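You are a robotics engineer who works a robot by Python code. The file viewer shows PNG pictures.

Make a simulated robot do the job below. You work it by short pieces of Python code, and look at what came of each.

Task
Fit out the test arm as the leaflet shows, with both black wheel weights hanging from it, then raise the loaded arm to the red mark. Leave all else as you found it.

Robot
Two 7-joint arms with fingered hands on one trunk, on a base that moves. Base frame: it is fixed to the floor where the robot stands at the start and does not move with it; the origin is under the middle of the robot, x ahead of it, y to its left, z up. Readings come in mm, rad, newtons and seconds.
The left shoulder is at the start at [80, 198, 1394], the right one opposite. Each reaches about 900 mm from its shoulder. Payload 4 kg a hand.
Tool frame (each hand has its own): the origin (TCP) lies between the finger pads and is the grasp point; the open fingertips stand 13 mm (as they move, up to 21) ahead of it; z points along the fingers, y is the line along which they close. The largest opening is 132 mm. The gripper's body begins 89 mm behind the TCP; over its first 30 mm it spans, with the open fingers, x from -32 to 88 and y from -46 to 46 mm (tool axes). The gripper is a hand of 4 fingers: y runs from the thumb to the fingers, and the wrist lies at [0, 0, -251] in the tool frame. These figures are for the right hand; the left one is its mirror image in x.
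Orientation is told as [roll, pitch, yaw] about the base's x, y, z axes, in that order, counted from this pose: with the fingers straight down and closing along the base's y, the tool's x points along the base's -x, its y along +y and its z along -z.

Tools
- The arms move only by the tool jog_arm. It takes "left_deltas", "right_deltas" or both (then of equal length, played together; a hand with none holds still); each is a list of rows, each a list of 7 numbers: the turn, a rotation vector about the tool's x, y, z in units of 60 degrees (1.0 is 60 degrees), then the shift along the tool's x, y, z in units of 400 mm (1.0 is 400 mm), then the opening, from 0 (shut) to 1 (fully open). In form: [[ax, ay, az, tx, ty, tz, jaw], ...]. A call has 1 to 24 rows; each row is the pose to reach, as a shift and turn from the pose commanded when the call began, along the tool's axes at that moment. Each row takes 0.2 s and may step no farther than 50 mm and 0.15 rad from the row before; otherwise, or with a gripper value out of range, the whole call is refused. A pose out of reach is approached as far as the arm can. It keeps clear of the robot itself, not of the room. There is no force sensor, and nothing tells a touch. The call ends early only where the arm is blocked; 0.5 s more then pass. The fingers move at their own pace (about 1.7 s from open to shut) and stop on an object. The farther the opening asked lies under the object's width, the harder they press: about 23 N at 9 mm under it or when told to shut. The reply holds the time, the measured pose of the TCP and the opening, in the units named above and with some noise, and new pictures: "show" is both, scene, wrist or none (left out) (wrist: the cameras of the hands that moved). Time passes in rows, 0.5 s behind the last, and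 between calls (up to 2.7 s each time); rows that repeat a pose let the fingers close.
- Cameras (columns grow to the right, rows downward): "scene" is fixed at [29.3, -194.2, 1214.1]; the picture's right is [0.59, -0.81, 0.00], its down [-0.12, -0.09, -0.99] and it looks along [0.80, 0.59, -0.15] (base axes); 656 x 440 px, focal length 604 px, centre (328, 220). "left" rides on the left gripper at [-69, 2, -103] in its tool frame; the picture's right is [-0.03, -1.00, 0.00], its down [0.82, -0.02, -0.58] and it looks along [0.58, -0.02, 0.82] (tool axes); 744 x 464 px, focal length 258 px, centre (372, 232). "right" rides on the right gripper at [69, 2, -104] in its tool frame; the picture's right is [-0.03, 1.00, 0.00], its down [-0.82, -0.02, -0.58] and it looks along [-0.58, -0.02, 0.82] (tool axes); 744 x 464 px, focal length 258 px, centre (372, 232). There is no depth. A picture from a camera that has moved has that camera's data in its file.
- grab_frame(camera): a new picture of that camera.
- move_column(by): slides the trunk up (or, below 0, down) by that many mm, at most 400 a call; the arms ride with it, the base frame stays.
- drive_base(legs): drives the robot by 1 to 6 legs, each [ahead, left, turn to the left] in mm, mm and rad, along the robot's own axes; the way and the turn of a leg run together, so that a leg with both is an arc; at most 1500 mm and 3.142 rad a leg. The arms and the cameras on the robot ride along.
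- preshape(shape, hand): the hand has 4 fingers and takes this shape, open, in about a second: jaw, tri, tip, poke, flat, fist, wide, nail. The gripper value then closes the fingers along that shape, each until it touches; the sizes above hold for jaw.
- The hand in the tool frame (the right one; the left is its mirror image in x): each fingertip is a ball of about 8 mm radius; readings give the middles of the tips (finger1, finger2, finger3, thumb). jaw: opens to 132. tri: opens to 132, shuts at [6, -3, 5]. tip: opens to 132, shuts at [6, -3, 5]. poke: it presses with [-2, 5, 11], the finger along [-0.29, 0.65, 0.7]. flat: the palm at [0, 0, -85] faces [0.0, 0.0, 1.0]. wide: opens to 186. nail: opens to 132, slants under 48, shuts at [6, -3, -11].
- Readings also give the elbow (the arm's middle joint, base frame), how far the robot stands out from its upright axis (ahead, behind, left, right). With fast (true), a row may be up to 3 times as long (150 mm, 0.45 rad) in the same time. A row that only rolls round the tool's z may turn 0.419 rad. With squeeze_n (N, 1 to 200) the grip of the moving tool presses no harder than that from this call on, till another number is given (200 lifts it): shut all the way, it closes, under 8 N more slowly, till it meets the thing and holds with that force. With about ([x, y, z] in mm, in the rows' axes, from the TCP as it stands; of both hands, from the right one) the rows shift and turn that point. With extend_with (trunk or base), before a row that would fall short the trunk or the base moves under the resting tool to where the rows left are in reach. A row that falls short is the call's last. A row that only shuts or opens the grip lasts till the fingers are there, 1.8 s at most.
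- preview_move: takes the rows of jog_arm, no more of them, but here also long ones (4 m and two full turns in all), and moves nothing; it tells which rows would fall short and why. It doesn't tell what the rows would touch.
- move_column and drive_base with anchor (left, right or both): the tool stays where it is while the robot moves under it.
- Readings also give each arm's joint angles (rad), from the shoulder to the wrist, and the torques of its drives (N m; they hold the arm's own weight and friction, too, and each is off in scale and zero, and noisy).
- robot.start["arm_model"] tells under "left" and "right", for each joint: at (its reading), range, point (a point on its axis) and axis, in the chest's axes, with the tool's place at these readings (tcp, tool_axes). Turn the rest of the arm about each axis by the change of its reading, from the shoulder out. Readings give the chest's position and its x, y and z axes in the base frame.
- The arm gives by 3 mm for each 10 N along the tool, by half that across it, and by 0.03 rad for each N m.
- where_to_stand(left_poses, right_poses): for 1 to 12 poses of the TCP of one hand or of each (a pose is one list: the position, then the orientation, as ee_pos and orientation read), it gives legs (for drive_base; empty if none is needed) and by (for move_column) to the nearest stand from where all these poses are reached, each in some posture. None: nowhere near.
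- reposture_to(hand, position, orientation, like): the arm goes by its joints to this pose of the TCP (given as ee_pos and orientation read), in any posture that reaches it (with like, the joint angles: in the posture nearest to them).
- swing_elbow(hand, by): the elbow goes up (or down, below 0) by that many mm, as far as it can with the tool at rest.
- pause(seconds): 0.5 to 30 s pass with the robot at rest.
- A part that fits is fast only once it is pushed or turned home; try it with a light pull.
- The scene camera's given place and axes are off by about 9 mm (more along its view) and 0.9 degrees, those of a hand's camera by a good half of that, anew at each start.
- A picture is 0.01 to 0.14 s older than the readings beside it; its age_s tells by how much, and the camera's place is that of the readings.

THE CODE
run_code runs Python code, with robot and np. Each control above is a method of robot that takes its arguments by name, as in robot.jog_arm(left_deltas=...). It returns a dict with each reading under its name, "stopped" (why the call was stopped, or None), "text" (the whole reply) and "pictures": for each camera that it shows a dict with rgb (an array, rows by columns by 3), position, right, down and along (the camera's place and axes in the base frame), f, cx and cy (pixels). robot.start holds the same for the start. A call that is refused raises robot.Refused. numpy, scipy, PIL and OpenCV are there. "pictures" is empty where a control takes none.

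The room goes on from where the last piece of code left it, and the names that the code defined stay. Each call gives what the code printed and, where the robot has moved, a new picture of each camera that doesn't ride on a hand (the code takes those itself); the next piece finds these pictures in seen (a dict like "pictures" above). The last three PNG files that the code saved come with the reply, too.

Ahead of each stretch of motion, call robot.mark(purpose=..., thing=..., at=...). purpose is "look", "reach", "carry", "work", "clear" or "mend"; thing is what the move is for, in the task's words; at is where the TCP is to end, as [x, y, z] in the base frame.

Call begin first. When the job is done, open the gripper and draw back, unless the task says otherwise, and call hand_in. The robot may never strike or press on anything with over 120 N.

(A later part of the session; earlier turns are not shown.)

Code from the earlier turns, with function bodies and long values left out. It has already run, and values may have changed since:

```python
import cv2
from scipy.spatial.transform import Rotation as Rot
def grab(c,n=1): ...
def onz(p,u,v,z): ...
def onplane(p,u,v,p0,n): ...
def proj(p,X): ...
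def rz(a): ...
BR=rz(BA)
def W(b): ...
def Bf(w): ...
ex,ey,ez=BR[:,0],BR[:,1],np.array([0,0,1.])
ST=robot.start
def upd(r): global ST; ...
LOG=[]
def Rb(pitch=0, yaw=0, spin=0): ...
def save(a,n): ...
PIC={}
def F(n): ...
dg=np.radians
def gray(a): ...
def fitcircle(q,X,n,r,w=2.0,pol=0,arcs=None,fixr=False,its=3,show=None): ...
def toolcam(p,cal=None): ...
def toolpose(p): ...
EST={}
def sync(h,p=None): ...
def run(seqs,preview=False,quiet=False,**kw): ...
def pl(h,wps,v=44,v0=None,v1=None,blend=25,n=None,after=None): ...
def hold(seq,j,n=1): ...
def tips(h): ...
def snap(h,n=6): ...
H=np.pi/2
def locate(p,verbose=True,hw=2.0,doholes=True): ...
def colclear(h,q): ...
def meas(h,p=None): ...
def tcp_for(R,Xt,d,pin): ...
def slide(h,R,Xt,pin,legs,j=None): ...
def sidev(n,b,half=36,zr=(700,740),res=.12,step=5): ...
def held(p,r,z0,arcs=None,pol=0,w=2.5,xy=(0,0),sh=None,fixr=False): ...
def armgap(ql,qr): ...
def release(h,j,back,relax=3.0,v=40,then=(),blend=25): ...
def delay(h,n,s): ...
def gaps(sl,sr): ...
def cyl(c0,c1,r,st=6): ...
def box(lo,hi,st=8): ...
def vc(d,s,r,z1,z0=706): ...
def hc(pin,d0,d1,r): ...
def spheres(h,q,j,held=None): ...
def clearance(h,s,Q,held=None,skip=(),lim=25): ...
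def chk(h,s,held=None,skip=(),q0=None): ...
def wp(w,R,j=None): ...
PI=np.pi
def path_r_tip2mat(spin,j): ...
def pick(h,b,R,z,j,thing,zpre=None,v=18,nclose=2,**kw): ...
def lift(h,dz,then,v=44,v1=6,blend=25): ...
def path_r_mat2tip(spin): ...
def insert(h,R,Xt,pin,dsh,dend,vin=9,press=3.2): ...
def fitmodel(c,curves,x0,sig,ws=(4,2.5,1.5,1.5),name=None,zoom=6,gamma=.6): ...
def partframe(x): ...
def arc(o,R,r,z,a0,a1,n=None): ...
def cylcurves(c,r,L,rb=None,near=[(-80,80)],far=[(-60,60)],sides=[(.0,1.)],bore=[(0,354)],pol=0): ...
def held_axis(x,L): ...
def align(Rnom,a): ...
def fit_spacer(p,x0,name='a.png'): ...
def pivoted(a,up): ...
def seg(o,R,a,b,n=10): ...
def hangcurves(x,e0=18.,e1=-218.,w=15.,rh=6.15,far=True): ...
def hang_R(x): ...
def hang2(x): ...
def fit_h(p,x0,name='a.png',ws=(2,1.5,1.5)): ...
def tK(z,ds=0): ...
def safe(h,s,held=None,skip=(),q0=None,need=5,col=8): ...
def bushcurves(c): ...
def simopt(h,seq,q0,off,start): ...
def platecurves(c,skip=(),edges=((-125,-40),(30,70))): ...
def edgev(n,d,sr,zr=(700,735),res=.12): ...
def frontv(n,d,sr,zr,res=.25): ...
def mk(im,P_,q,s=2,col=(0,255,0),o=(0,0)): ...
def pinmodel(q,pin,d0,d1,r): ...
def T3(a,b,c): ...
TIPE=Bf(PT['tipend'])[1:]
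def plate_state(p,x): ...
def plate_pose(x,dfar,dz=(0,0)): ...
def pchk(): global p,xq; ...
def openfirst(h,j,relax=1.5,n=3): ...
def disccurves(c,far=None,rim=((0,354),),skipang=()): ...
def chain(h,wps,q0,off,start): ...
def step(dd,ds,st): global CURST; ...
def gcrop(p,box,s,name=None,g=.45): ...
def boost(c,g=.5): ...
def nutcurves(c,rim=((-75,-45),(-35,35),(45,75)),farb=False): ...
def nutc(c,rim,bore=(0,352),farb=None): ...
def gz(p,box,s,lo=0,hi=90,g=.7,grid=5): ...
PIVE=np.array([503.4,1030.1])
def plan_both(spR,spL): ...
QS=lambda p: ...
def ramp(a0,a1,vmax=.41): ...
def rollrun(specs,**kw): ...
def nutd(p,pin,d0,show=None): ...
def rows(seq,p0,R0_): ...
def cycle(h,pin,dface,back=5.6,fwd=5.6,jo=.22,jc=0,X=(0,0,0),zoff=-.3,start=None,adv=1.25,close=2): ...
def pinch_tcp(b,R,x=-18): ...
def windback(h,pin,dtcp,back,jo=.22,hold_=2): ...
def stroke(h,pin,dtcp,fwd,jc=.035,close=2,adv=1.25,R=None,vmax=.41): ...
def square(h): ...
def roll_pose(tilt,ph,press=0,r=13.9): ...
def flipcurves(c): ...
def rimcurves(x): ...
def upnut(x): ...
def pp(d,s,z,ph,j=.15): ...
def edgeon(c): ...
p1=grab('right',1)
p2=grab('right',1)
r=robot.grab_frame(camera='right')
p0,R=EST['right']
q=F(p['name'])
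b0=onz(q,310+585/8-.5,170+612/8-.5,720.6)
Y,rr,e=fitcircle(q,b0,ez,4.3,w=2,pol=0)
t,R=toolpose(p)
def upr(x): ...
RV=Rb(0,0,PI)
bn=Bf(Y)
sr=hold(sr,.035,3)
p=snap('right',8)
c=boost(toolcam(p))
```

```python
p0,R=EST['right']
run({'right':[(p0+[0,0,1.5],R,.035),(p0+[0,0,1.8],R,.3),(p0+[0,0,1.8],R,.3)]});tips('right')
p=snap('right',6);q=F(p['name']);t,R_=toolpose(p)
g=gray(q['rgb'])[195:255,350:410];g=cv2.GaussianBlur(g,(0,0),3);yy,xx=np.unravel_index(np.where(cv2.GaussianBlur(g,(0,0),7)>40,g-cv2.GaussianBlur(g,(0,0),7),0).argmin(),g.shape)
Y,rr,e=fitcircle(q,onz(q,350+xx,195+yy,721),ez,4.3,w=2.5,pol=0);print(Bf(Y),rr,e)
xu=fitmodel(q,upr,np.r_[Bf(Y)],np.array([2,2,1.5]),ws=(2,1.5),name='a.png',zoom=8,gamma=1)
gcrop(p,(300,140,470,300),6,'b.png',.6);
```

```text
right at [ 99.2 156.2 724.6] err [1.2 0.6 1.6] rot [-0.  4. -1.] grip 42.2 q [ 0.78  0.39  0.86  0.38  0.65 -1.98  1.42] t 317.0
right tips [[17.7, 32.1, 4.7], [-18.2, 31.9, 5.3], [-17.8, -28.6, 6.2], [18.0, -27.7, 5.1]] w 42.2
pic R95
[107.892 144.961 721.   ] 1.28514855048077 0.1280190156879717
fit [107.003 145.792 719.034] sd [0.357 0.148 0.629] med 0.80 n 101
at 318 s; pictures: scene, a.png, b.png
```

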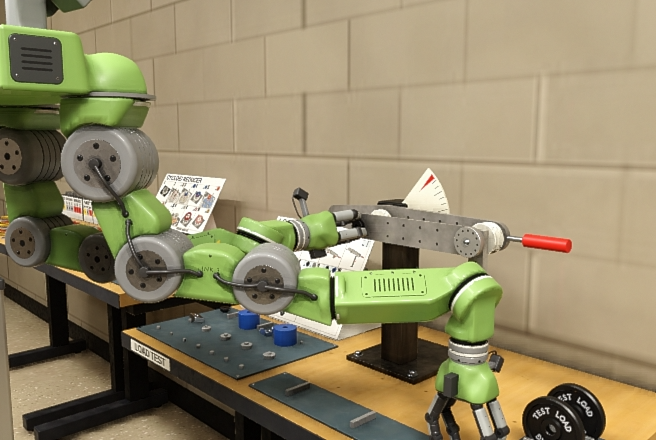

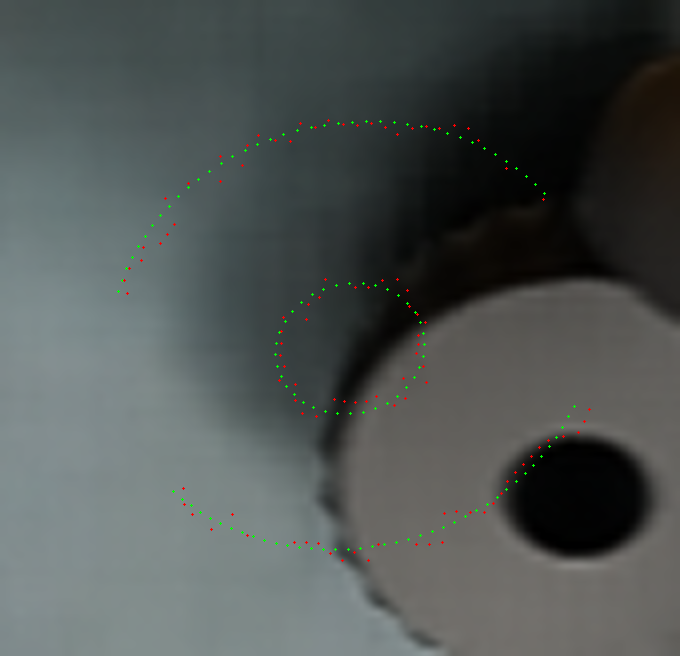

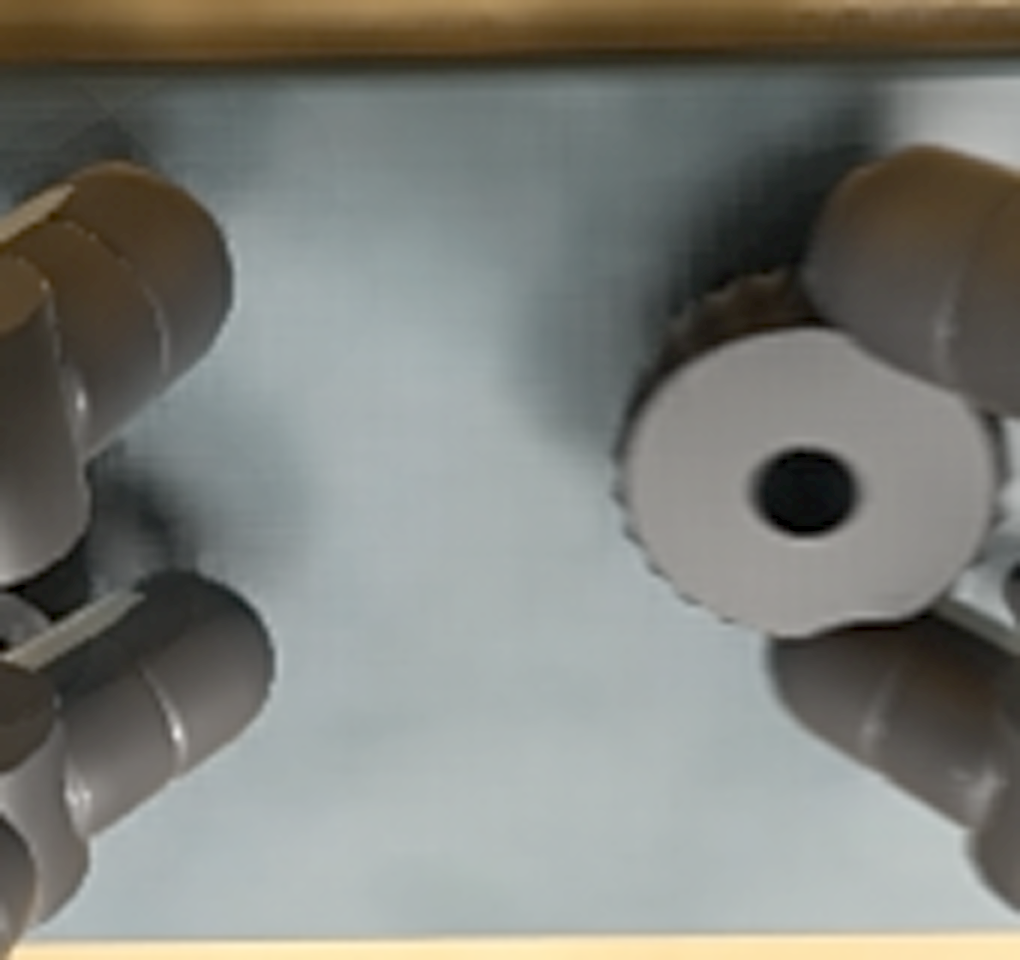

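```python
p=snap('right',8);q=F(p['name']);t,R_=toolpose(p)
def upr2(x):
    o=W(x[:3]);R=BR@Rot.from_rotvec([x[3],x[4],0]).as_matrix()
    return [(arc(o,R,4.3,0,0,350,36),0),(arc(o,R,14.0,0,-5,175,60),0)]
xu=fitmodel(q,upr2,np.r_[Bf(onz(q,300+805/6-.5,140+492/6-.5,722)),0,0],np.array([2,2,3,.1,.1]),ws=(3,2,1.5),name='a.png',zoom=10,gamma=1)
print('in tool',R_.T@(W(xu[:3])-t),'TCP',Bf(t))
for n in('R93',):
    q=F(n);fitmodel(q,upr2,np.r_[98.5,155.5,721,0,0],np.array([2,2,3,.1,.1]),ws=(2,1.5))
```

```text
pic R96
fit [ 98.795 134.663 723.91   -0.215  -0.012] sd [0.378 0.118 0.595 0.015 0.013] med 0.20 n 96
in tool [ 0.637 21.418  1.665] TCP [ 98.208 156.089 725.496]
fit [ 99.675 155.643 722.143   0.017  -0.011] sd [0.673 0.062 0.63  0.011 0.009] med 0.16 n 96
at 318 s; pictures: a.png
```

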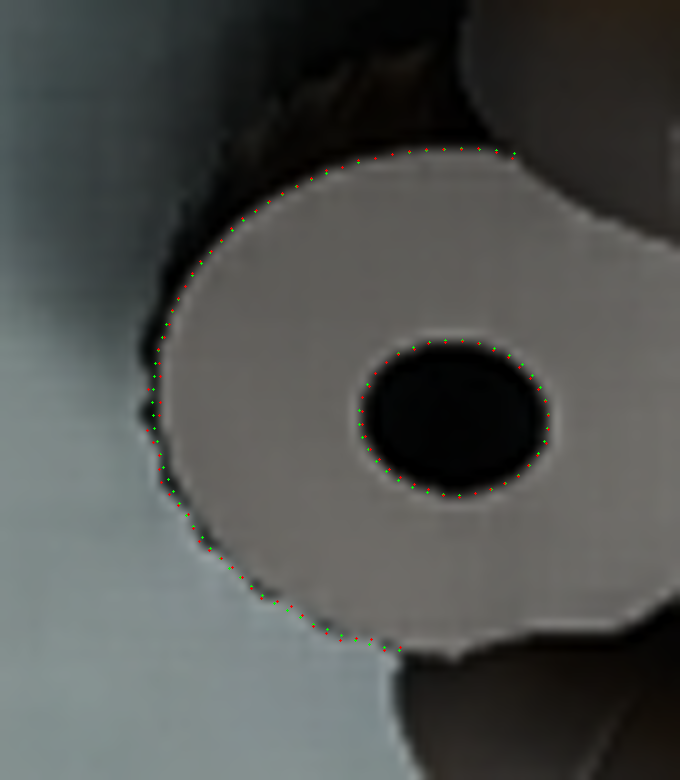

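```python
p0,R=EST['right']
sr=[(p0+[0,0,1.5],R,.3),(p0+[0,0,2],R,.2)]+[(p0+[0,0,2],R,.03)]*4
run({'right':sr},squeeze_n=6);tips('right')
p=snap('right',8);c=toolcam(p)
def topc(c,arcs=((-50,50),(130,160),(200,230))):
    def f(x):
        o,R=partframe(x);v=R.T@(c['position']-o);a=np.degrees(np.arctan2(v[1],v[0]))
        return [(arc(o,R,4.3,0,a,a+350,36),0)]+[(arc(o,R,13.9,0,a+180+a0,a+180+a1,int((a1-a0)/2.5)),0) for a0,a1 in arcs]
    return f
gcrop(p,(300,140,470,300),6,'b.png',.6);
```

```text
right at [ 99.4 156.5 724.6] err [ 1.4  1.  -0.4] rot [ 0.  6. -1.] grip 8.4 q [ 0.78  0.39  0.86  0.37  0.65 -1.99  1.42] t 320.4
right tips [[18.5, 8.0, 3.1], [-17.8, 8.1, 2.7], [-17.6, -7.7, 3.6], [19.5, -9.5, 4.1]] w 8.4
pic R97
at 320 s; pictures: scene, b.png
```

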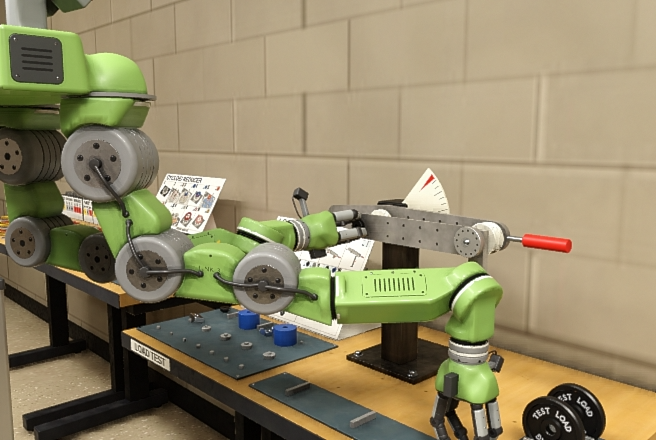

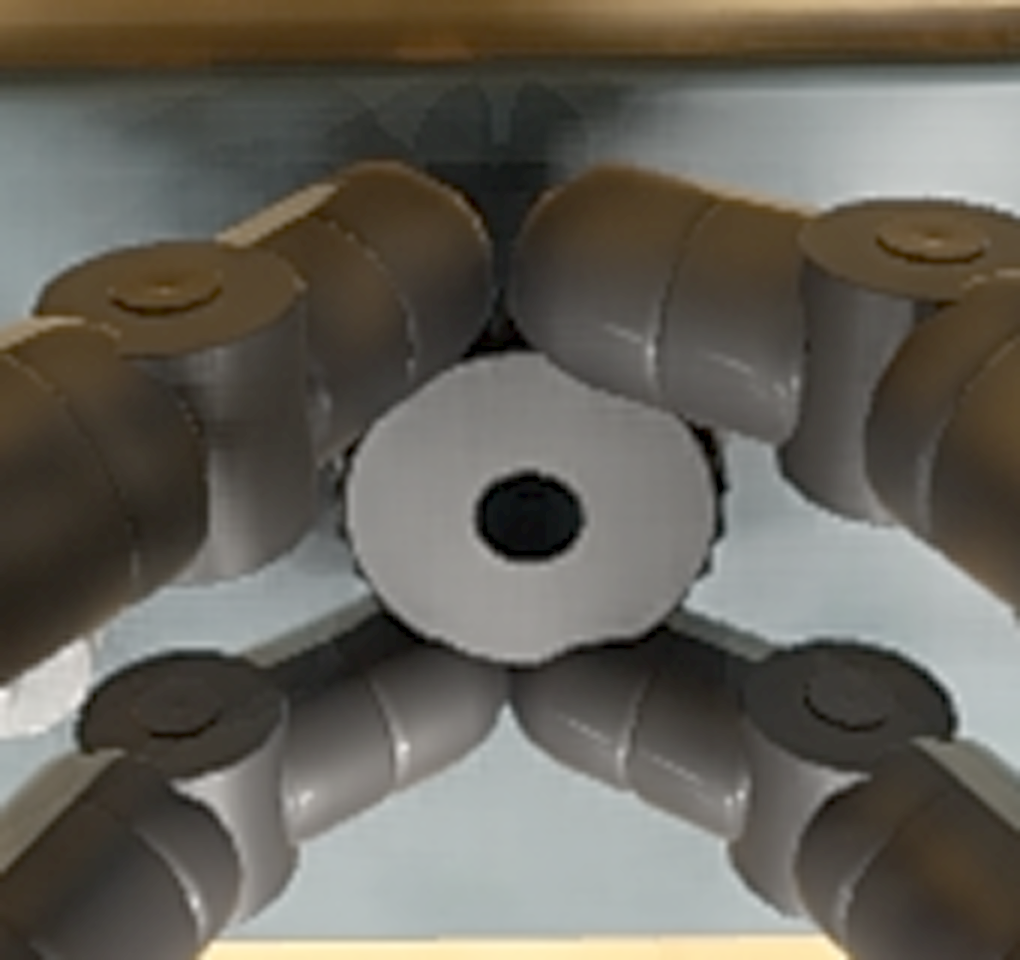

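```python
def fitnut(p,x0,name=None,arcs=((-100,-55),(-18,8),(55,100),(165,185))):
    c=toolcam(p);c=boost(c,.6);return fitmodel(c,topc(c,arcs),np.r_[x0[:5],0],np.array([2,2,2.5,.06,.06,.001]),ws=(2.5,1.5,1.5),name=name,zoom=9,gamma=1)
xa=fitnut(p,np.r_[-1.5,1.8,0.5,0,0],'a.png')
p0,R=EST['right']
run({'right':[(p0+[0,0,2.5],R,.03),(p0+[0,0,5],R,.03)]});upd(robot.pause(seconds=2));tips('right')
p=snap('right',8);xb_=fitnut(p,xa,'b.png')
```

```text
fit [ 1.065  1.698 -2.124 -0.076  0.001  0.   ] sd [0.279 0.064 0.413 0.018 0.011 0.001] med 0.38 n 90
right at [ 99.  156.1 730.2] err [1.  0.6 0.2] rot [-0.  5. -0.] grip 5.3 q [ 0.78  0.38  0.88  0.37  0.66 -2.    1.43] t 321.3
right tips [[17.6, 8.9, 4.5], [-18.1, 8.1, 4.2], [-18.1, -8.7, 4.4], [18.2, -9.8, 4.8]] w 4.1
pic R98
fit [ 3.092  1.948 -3.435 -0.042  0.042 -0.   ] sd [0.288 0.067 0.423 0.017 0.012 0.001] med 0.40 n 90
at 323 s; pictures: scene, a.png, b.png
```

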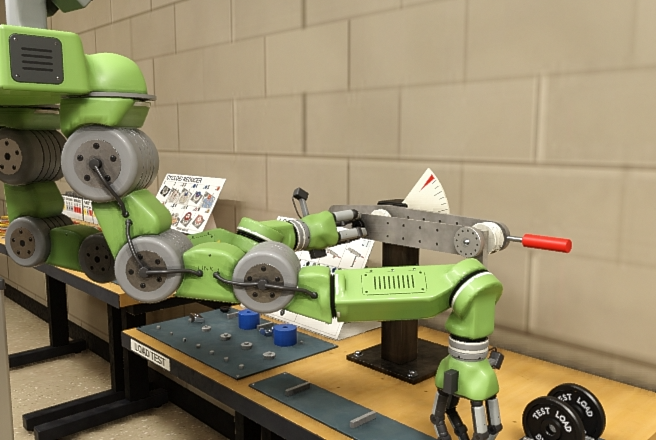

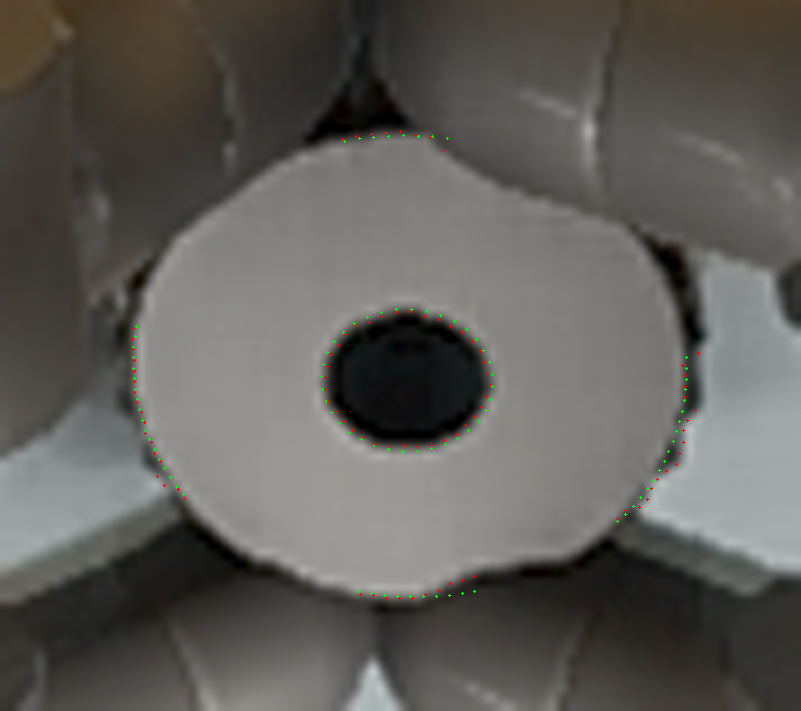

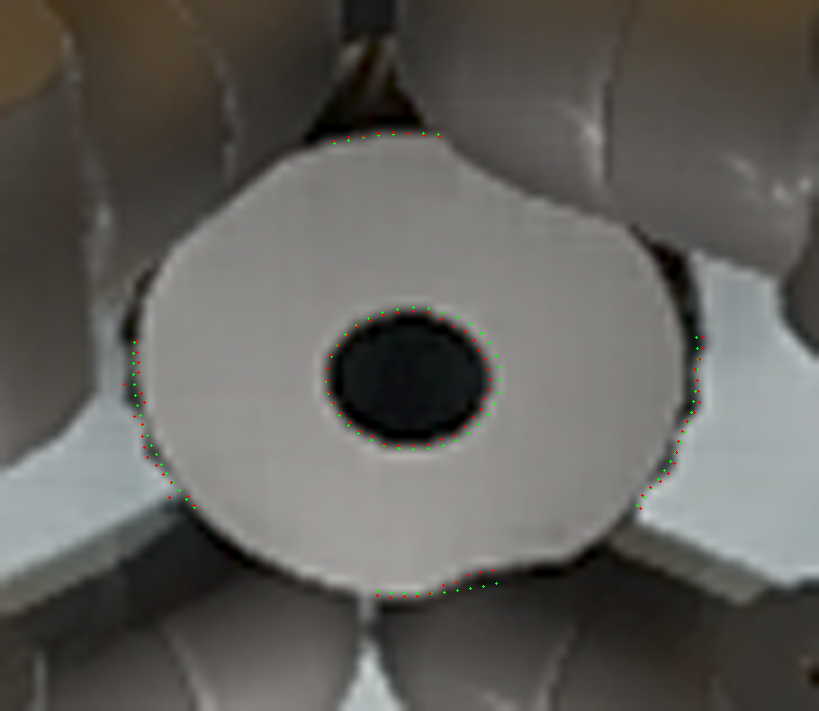

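```python
def borepx(p,guess=(388.3,225.5)):
    c=boost(toolcam(p),.6);Y,rr,e=fitcircle(c,onplane(c,*guess,[0,0,.3],np.array([0,0,1.])),np.array([0,0,1.]),4.3,w=2.5,pol=0);print(p['name'],'bore in tool',Y.round(2),round(rr,2),round(e,2));return Y
borepx(PIC['R97']);borepx(p)
RR=Rb(H,0,-.7)
sr=pl('right',[(W([104,158,765]),Rb(dg(3),0,PI-.15),.03),(W([160,190,860]),Rb(dg(42),0,1.4),.03),(W([170,238,1010]),Rb(dg(85),0,-.55),.03),(W([185,*TIPE]),RR,.03)],v=44,v0=12,v1=6)
sl=windback('left',PIVE,211.8,5.6);Rw=sl[-1][1]
sl+=stroke('left',PIVE,211.6,5.6,R=Rw)
safe('right',sr,held=[(0,0,8,9)],skip=('bench',));assert gaps(sl,sr)>=125
robot.mark(purpose='carry',thing='black nut for the tip pin (left hand turns the pivot nut)',at=W([197,*TIPE]).tolist())
run({'left':sl,'right':sr});tips('right');tips('left');print(ST['left_joint torques'])
pL=snap('left',8);locate(pL);dn=nutd(pL,PIVE,212.6)
p=snap('right',8);locate(p);borepx(p)
gcrop(p,(300,140,470,300),6,'b.png',.5);gcrop(pL,(300,150,460,290),6,'a.png',.6);
```

```text
R97 bore in tool [-0.54  1.79  0.3 ] 4.18 0.06
R98 bore in tool [0.65 1.88 0.3 ] 4.11 0.06
right check: column 55.0 end q [ 0.94 -0.08  0.6   1.7   1.53 -1.29 -2.74] margins [0.89 0.92 0.56 0.35 1.33 0.79 0.26] miss 0.0 min|q6| 1.29
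  near: {'bench': (15, 'held', 0), 'tipPin': (9, 'held', 33), 'discOn': (16, 'held', 33)} of 34
left check: column 103.0 end q [-1.06  0.12  1.12  0.61 -1.07 -1.29 -2.7 ] margins [0.8  1.26 0.53 0.56 1.79 1.52 0.3 ] miss 0.0 min|q6| 1.29
right check: column 55.0 end q [ 0.94 -0.08  0.6   1.7   1.53 -1.29 -2.74] margins [0.89 0.92 0.56 0.35 1.33 0.79 0.26] miss 0.0 min|q6| 1.29
gaps [146, 146, 147, 148, 150, 153, 156, 159, 163, 167, 170, 174, 177, 178, 179, 180, 181, 182, 183, 184, 185, 185, 186, 188, 191, 191, 191, 192, 192, 193, 193, 192, 193, 193]
left at [ 213.1  503.9 1029.6] err [ 0.1  0.5 -0.5] rot [ 6. -3. -2.] grip 7.6 q [-1.07  0.13  1.07  0.66 -1.07 -1.3  -2.72] t 331.1
right at [ 186.6  245.3 1031.4] err [1.6 1.7 1.2] rot [-3.  4.  0.] grip 3.9 q [ 0.94 -0.1   0.63  1.68  1.53 -1.29 -2.75] t 331.1
right tips [[18.0, 9.8, 5.3], [-17.7, 9.7, 4.4], [-18.0, -9.9, 4.5], [17.4, -10.1, 6.0]] w 3.9
left tips [[-17.3, 9.7, 4.4], [18.1, 7.2, 2.4], [18.1, -9.1, 4.9], [-18.5, -7.9, 3.2]] w 7.6
[-1.53, 19.57, 18.1, 10.24, -1.49, 0.19, 0.03]
pic L99
L99 tracked 59 holes 6 med 0.10 max 0.48 pn [-0.4 -1.4 -1. ] [ 1.2 -0.7  0.2] []
L99 nut face d 212.68 miss [ 0.4  -0.19] r 4.34 e 0.08 TCP [ 213.36  503.82 1030.08]
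pic R100
R100 tracked 52 holes 0 med 0.11 max 0.95 pn [0.5 0.7 0.1] [-0.  -0.6 -0.1] ['dm2']
R100 bore in tool [1.35 0.95 0.3 ] 4.14 0.16
at 331 s; pictures: scene, b.png, a.png
```

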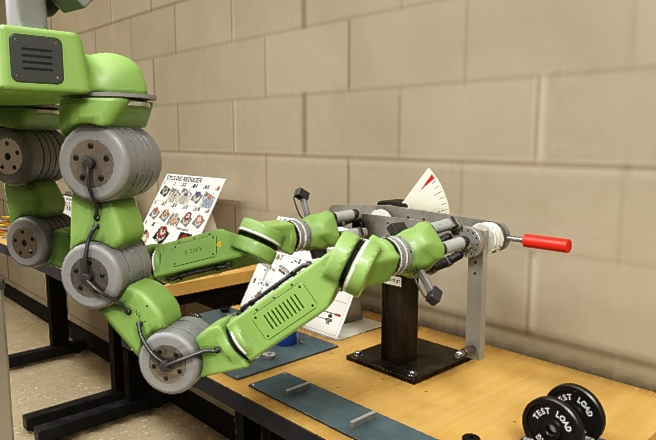

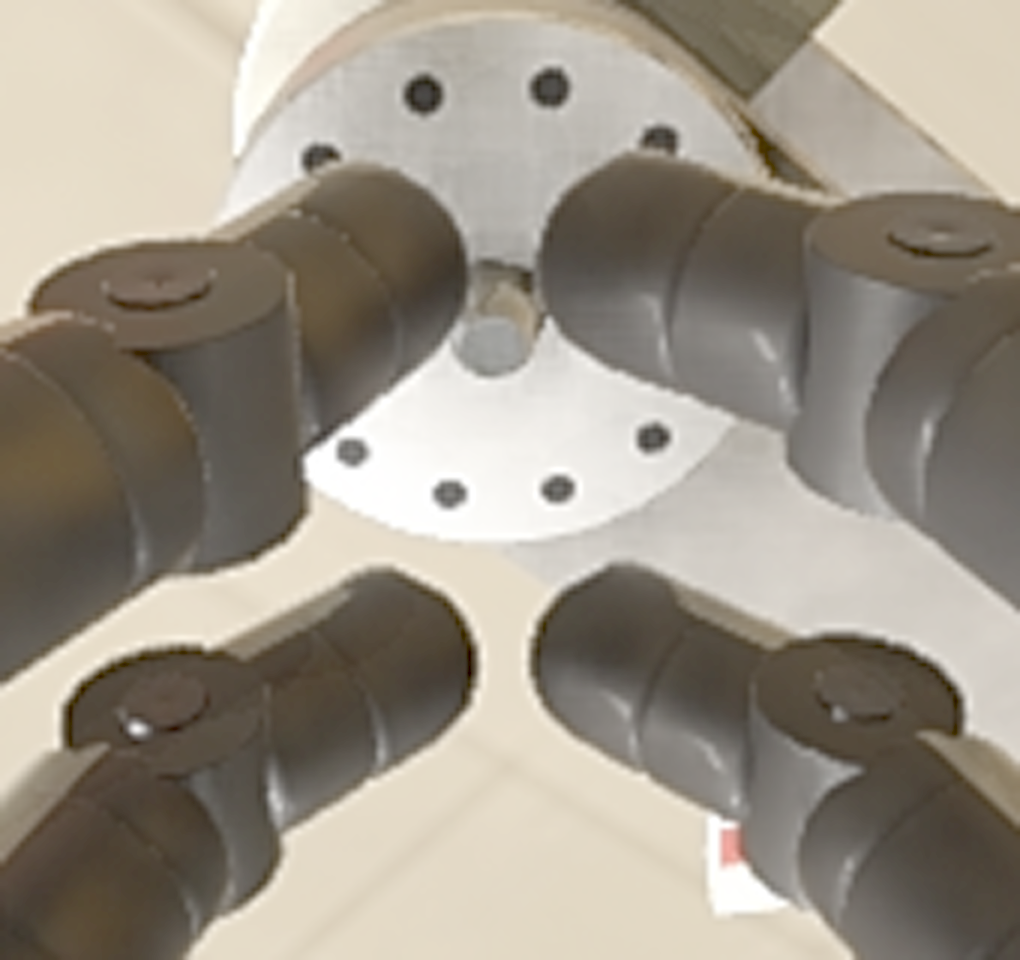

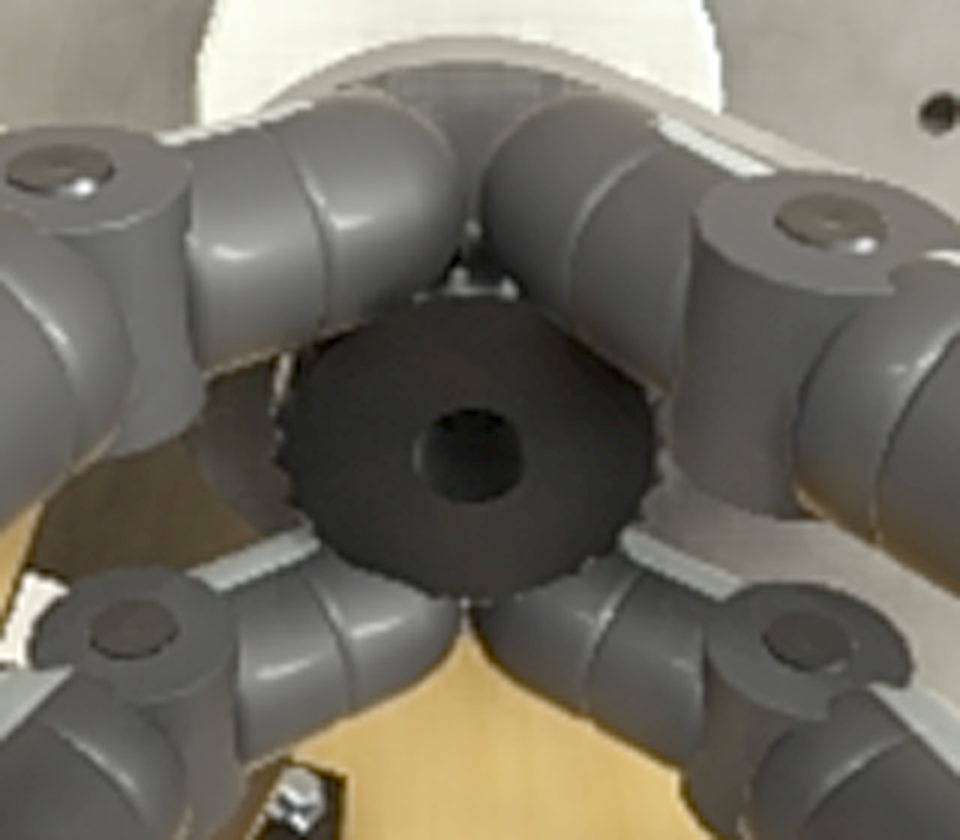

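```python
S3=grab('scene',10);qs=QS(S3)
gcrop(S3,(400,370,656,440),5.5,'a.png',.7);gcrop(S3,(451,420,491,440),24,'b.png',.5)
g=gray(S3['rgb']);print(g[430:440,459:483].round().astype(int))
for z in(711,716): print(z,Bf(onz(qs,470.5,435,z)).round(1))
pl2=F(pL['name']);print(proj(pl2,W([180,190,708])),proj(F(p['name']),W([180,190,708])))
```

```text
[[198 198 199 200 200 199 198 196 196 196 196 196 196 195 194 192 192 192 193 194 195 195 197 198]
 [200 200 199 198 197 197 199 199 201 201 201 200 198 195 192 192 191 194 195 196 196 198 198 198]
 [200 198 198 198 200 204 204 207 209 211 209 206 204 200 199 199 199 198 196 196 197 198 197 196]
 [196 195 196 202 209 212 175 145 109 106 105 105 106 143 195 214 209 206 201 195 195 196 195 196]
 [194 195 201 206 173  95  61  49  31  30  31  30  31  49  72  83 117 195 210 202 197 196 197 198]
 [194 198 204 151  75  25  22  26  28  29  30  31  30  27  24  20  35  76 118 189 207 200 196 196]
 [194 198 191  81  22  27  31  32  32  30  14  11  13  15  28  33  28  22  34  95 192 208 198 195]
 [195 198 190  69  22  32  33  32  33  34  15  10   9   4  14  33  33  32  27  28 101 208 202 194]
 [192 195 191  70  23  32  33  33  32  34  34  31  23  25  33  34  33  34  33  25  45 143 199 195]
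 [192 197 191  69  17  22  30  32  33  33  33  34  35  35  34  33  33  33  34  28  42 134 201 194]]
711 [170.4 190.5 711. ]
716 [162.1 185.2 716. ]
[498.921 506.803] [-481.057 1443.721]
at 331 s; pictures: a.png, b.png
```

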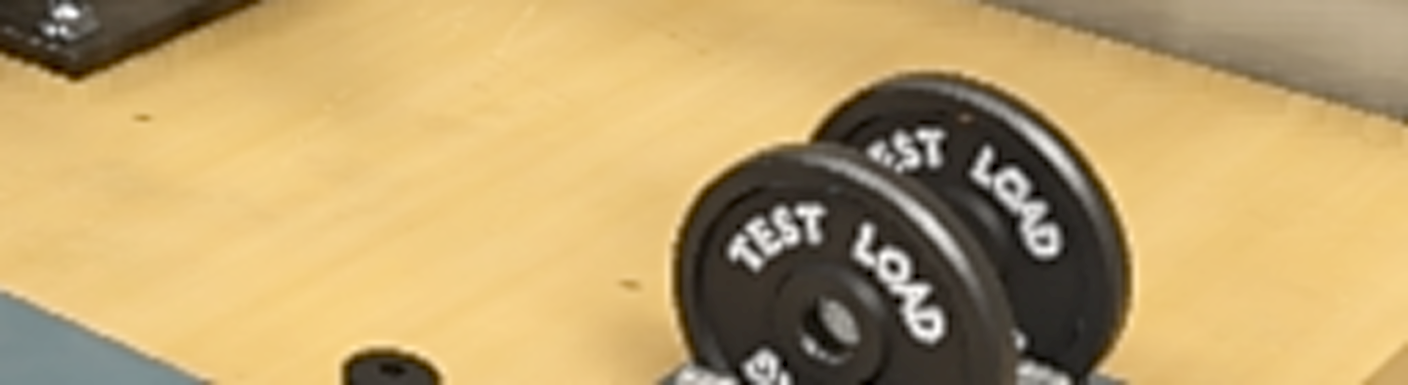

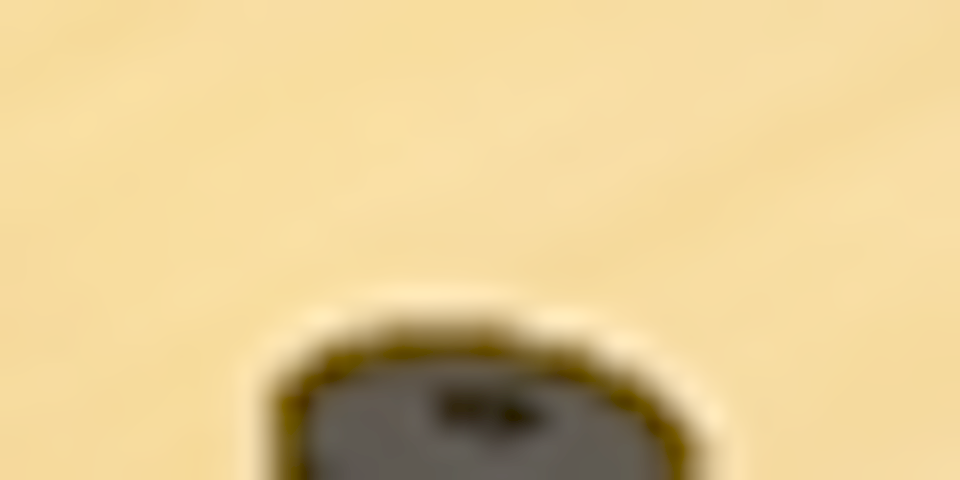

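```python
sync('right',p);sync('left',pL);EST['left']=(W([213,*PIVE]),sl[-1][1])
nb=Bf(onz(qs,471,436.7,715.4));print(nb)
RQ=Rb(0,0,PI/2)
def ptcp(b,R,x=18,z=4.8): return W(b)-R@[x,0,z]
sr=pl('right',[(W([150,235,1010]),Rb(dg(82),0,-.5),.2),(W([140,190,860]),Rb(dg(35),0,.8),.3),(ptcp([nb[0]-3,nb[1],752],RQ),Rb(dg(2),0,PI/2-.03),.33),(ptcp([nb[0],nb[1],738],RQ),RQ,.33)],v=44,v0=12,v1=6)
sl=windback('left',PIVE,212.7,5.6)
safe('right',sr);assert gaps(sl,sr)>=128
robot.mark(purpose='mend',thing='dropped black nut (left hand winds back at the pivot nut)',at=ptcp([nb[0],nb[1],710.5],RQ).tolist())
run({'left':sl,'right':sr},squeeze_n=200)
pL=snap('left',8);locate(pL);dn=nutd(pL,PIVE,212.6)
p=snap('right',8);locate(p,doholes=False);q=F(p['name'])
gcrop(p,(0,0,744,464),1.6,'b.png',.8);gcrop(pL,(300,150,460,290),6,'a.png',.6);print(proj(q,W(nb)))
```

```text
sync right [1.6 1.2 0.9] [-2.1  4.5  0.1]
sync left [ 0.5  0.4 -0. ] [ 5.7 -4.3 -2.5]
[158.771 181.969 715.4  ]
right check: column 56.0 end q [ 0.7   0.66  0.56  0.41  0.65 -1.99 -0.06] margins [0.85 0.94 0.65 0.38 1.33 0.79 0.3 ] miss 0.0 min|q6| 1.31
  near: {'tipPin': (19, 'finger', 0), 'discOn': (23, 'finger', 0), 'weights': (16, 'finger', 23), 'hangerOn': (21, 'cam', 23), 'bench': (24, 'finger', 23)} of 24
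left check: column 103.0 end q [-1.06  0.4   0.35  1.3  -0.95 -1.35  2.69] margins [0.8  1.28 0.59 0.62 1.8  1.52 0.29] miss 0.0 min|q6| 1.3
right check: column 56.0 end q [ 0.7   0.66  0.56  0.41  0.65 -1.99 -0.06] margins [0.85 0.94 0.65 0.38 1.33 0.79 0.3 ] miss 0.0 min|q6| 1.31
gaps [192, 192, 192, 192, 193, 192, 191, 191, 189, 187, 186, 184, 181, 179, 177, 171, 165, 159, 151, 142, 135, 131, 128, 126]
Traceback (most recent call last):
  File "code171", line 7, in <module>
    safe('right',sr);assert gaps(sl,sr)>=128
                            ^^^^^^^^^^^^^^^^
AssertionError
at 331 s; pictures: none, as the robot has not moved
```

```python
sl=windback('left',PIVE,212.7,5.6);Rw=sl[-1][1]
sl+=stroke('left',PIVE,212.5,3.0,R=Rw,jc=.03)
robot.mark(purpose='work',thing='black nut on the pivot pin',at=sl[-1][0].tolist())
run({'left':sl});tips('left');print(ST['left_joint torques'])
pL=snap('left',8);locate(pL);dn=nutd(pL,PIVE,213.2)
gcrop(pL,(300,150,460,290),6,'a.png',.6);
```

```text
left at [ 213.8  502.8 1030.7] err [ 0.5 -0.6  0.6] rot [ 9. -5. -5.] grip 4.2 q [-1.06  0.26  0.66  1.06 -0.99 -1.32 -0.26] t 339.4
left tips [[-18.1, 10.7, 5.0], [18.6, 7.0, 5.0], [17.3, -8.7, 5.0], [-18.9, -8.9, 5.3]] w 4.2
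[1.46, 17.23, 15.11, 9.69, -1.29, -0.35, 0.03]
pic L101
L101 tracked 1 holes 5 med 0.11 max 0.34 pn [-0.1 -0.5 -0.2] [-0.2 -0.5  0.1] []
L101 nut face d 213.35 miss [0.16 0.02] r 4.08 e 0.04 TCP [ 212.91  503.1  1030.34]
at 339 s; pictures: scene, a.png
```

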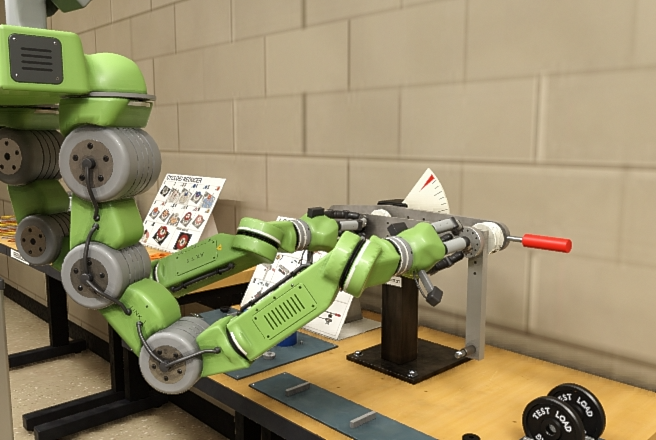

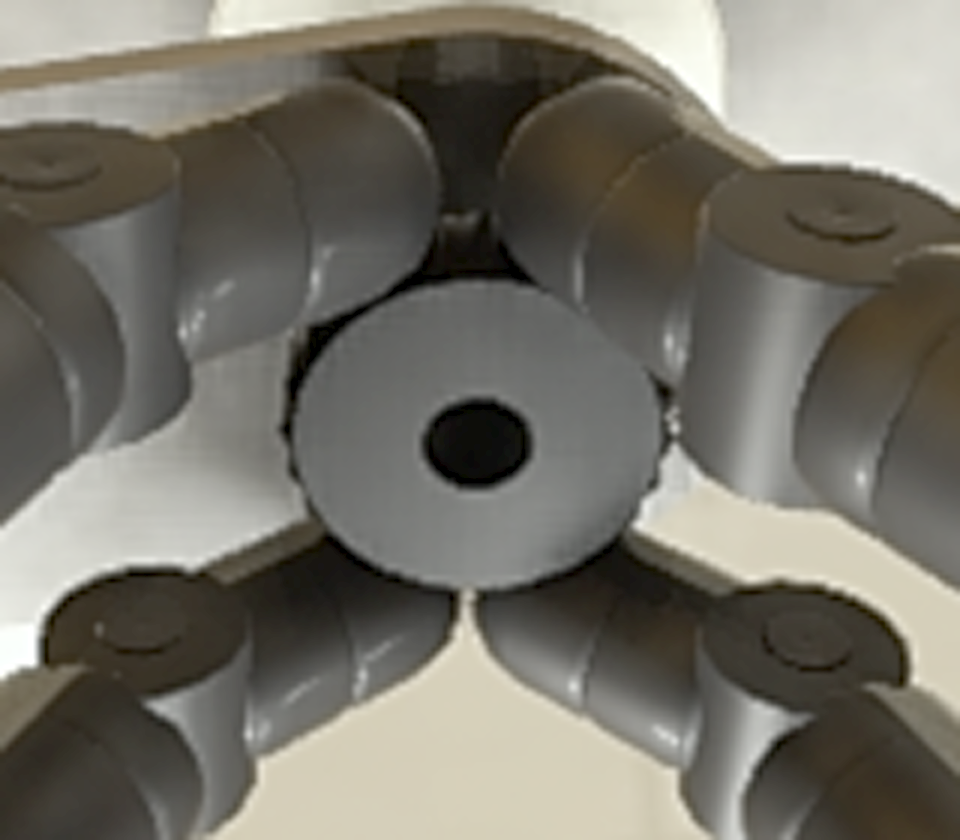

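```python
sl=stroke('left',PIVE,213.1,1.3,jc=.03,close=0,vmax=.33)
run({'left':sl});tips('left');print(ST['left_joint torques'])
if abs(ST['left_joint torques'][-1])<.1:
    sl=stroke('left',PIVE,213.3,1.3,jc=.03,close=0,vmax=.33)
    run({'left':sl});tips('left');print(ST['left_joint torques'])
pL=snap('left',8);locate(pL);dn=nutd(pL,PIVE,213.6)
gcrop(pL,(300,150,460,290),6,'a.png',.6);
```

```text
left at [ 212.9  503.2 1029.7] err [-0.6 -0.2 -0.4] rot [ 7.  1. -7.] grip 2.6 q [-1.06  0.19  0.84  0.91 -1.02 -1.31 -1.51] t 340.9
left tips [[-17.3, 10.8, 6.1], [18.6, 7.0, 5.0], [17.3, -8.7, 5.0], [-18.9, -8.9, 5.3]] w 2.6
[2.02, 18.49, 17.07, 10.71, -1.79, -0.42, 0.04]
left at [ 213.4  502.9 1029.1] err [-0.3 -0.5 -1. ] rot [ 3. -3. -0.] grip 3.9 q [-1.06  0.13  1.06  0.66 -1.07 -1.3  -2.71] t 342.5
left tips [[-18.3, 12.0, 6.3], [17.7, 7.7, 3.4], [17.4, -11.3, 5.1], [-18.9, -8.9, 5.3]] w 3.9
[0.49, 21.22, 19.09, 11.96, -2.08, 0.1, -0.01]
pic L102
L102 tracked 59 holes 6 med 0.08 max 0.50 pn [-0.9  0.4 -0.3] [0.4 0.4 1.2] []
L102 nut face d 213.60 miss [ 0.22 -0.11] r 4.31 e 0.07 TCP [ 213.34  503.66 1029.49]
at 342 s; pictures: scene, a.png
```

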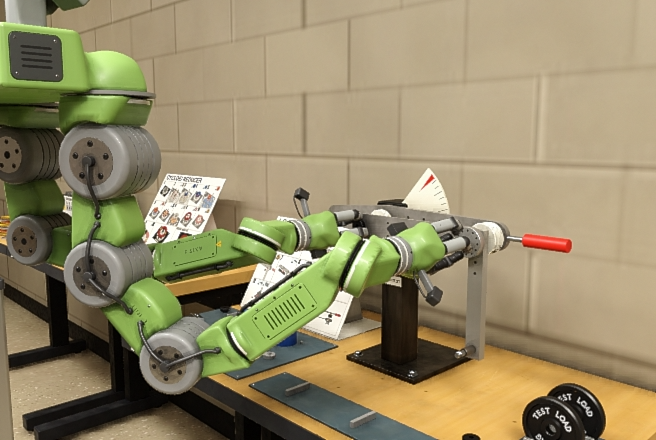

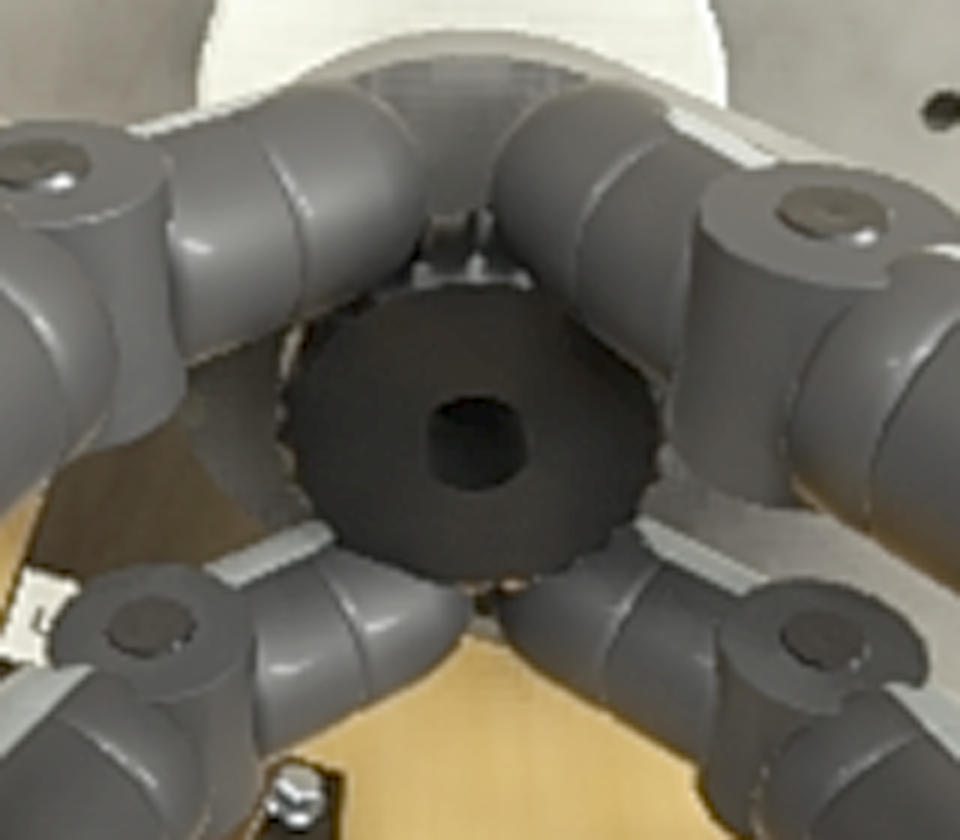

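```python
p0,R=EST['left']
run({'left':[(p0,R,0),(p0,R,0),(p0,R@rz(.07),0),(p0,R@rz(.14),0),(p0,R@rz(.2),0)]});tips('left');print(ST['left_joint torques'])
pA=snap('left',8);locate(pA)
def polar(p,pin,d,r=(11,17),res=.1):
    q=F(p['name']);th=np.radians(np.arange(0,360,.3));rr=np.arange(r[0],r[1],res);X=W([d,*pin])+rr[:,None,None]*(np.cos(th)[None,:,None]*ez-np.sin(th)[None,:,None]*ey)
    uv=proj(q,X).astype(np.float32);im=cv2.remap(q['rgb'],uv[...,0],uv[...,1],cv2.INTER_CUBIC);im=(255*(im/255.)**.45).astype(np.uint8)
    for a in range(0,360,15): cv2.line(im,(int(a/.3),0),(int(a/.3),6),(255,0,255),1)
    return im
save(np.vstack([polar(x,PIVE,213.7,(11,20),.05) for x in(pL,pA)]),'a.png');save(np.hstack([gcrop(x,(330,170,430,270),7,None,.5) for x in(pL,pA)]),'b.png')
```

```text
left at [ 215.2  505.4 1028.4] err [ 1.4  2.  -1.7] rot [-3.  2.  0.] grip 1.3 q [-1.06  0.12  1.1   0.62 -1.07 -1.29 -2.89] t 344.1
left tips [[-17.7, 8.0, 4.1], [18.8, 1.0, 1.9], [18.1, -6.2, 3.2], [-20.1, -0.9, 1.5]] w 1.3
[-2.73, 22.26, 19.9, 12.22, -2.14, 1.08, -0.07]
pic L103
L103 tracked 87 holes 9 med 0.06 max 1.45 pn [-2.5 -1.7 -0.1] [-1.1 -0.2 -0.2] ['bp2']
at 344 s; pictures: scene, a.png, b.png
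```

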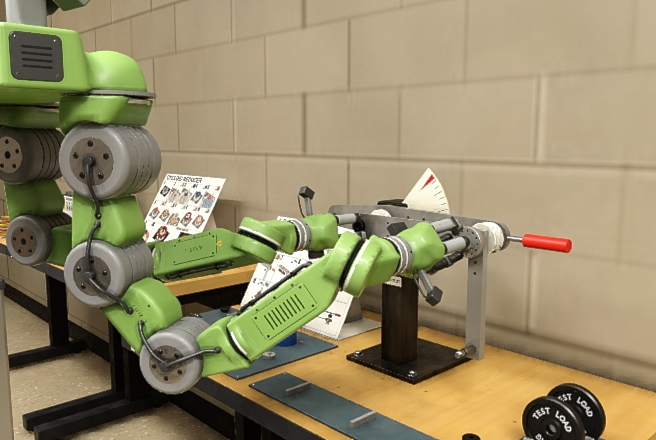

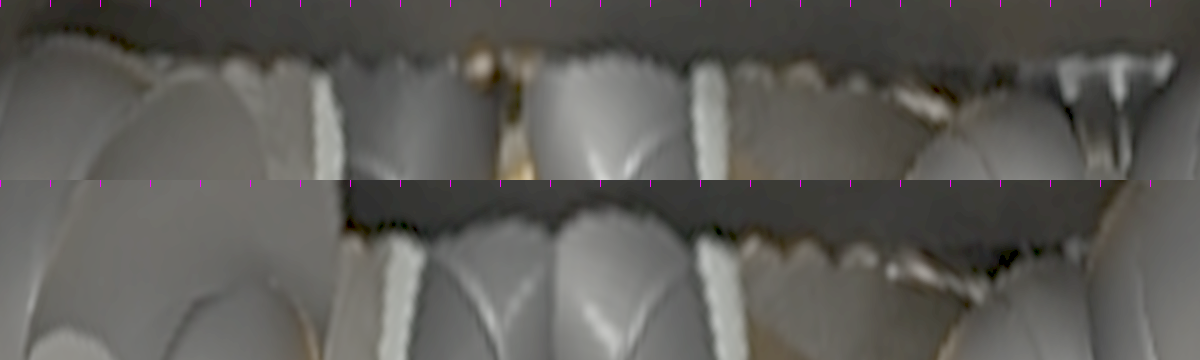

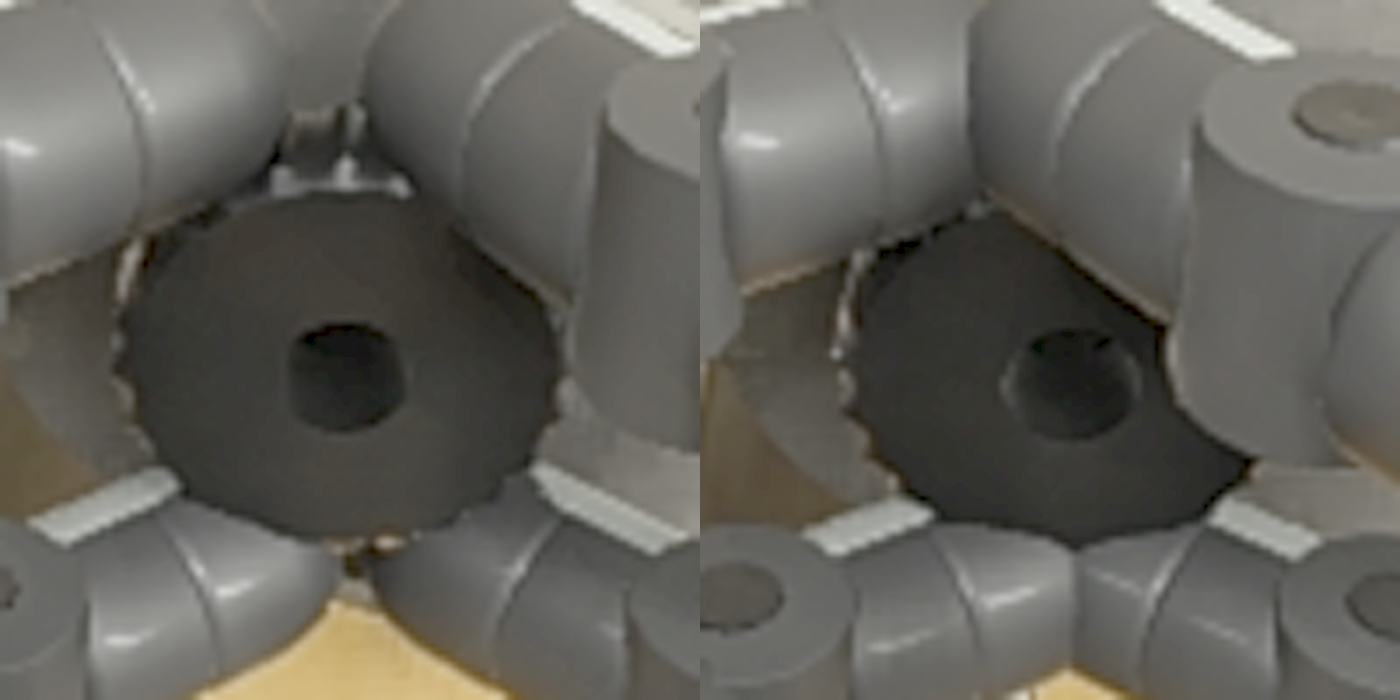

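```python
sl=windback('left',PIVE,213.0,1.2,hold_=3);Rw=sl[-1][1]
sl+=stroke('left',PIVE,212.8,1.15,R=Rw,jc=0,close=3,vmax=.2,adv=0)
run({'left':sl});tips('left');print(ST['left_joint torques'])
pB=snap('left',8);locate(pB);nutd(pB,PIVE,213.6)
save(np.vstack([polar(x,PIVE,213.7,(11,20),.05) for x in(pL,pA,pB)]),'a.png')
```

```text
left at [ 214.   504.4 1027.9] err [ 1.   1.  -2.2] rot [-2. -2. -1.] grip 0.0 q [-1.06  0.12  1.08  0.64 -1.08 -1.29 -2.85] t 349.7
left tips [[-18.2, 10.3, 5.3], [18.9, 0.3, 1.8], [18.3, -5.5, 4.9], [-20.8, 5.7, 0.1]] w 0.0
[-0.96, 21.57, 20.48, 12.37, -2.78, 0.26, -0.18]
pic L104
L104 tracked 80 holes 9 med 0.05 max 0.49 pn [-2.3 -0.1 -0.5] [-0.3  0.7  0.1] []
L104 nut face d 213.94 miss [ 2.28 -0.71] r 2.50 e 0.15 TCP [ 213.72  504.62 1028.47]
at 350 s; pictures: scene, a.png
```

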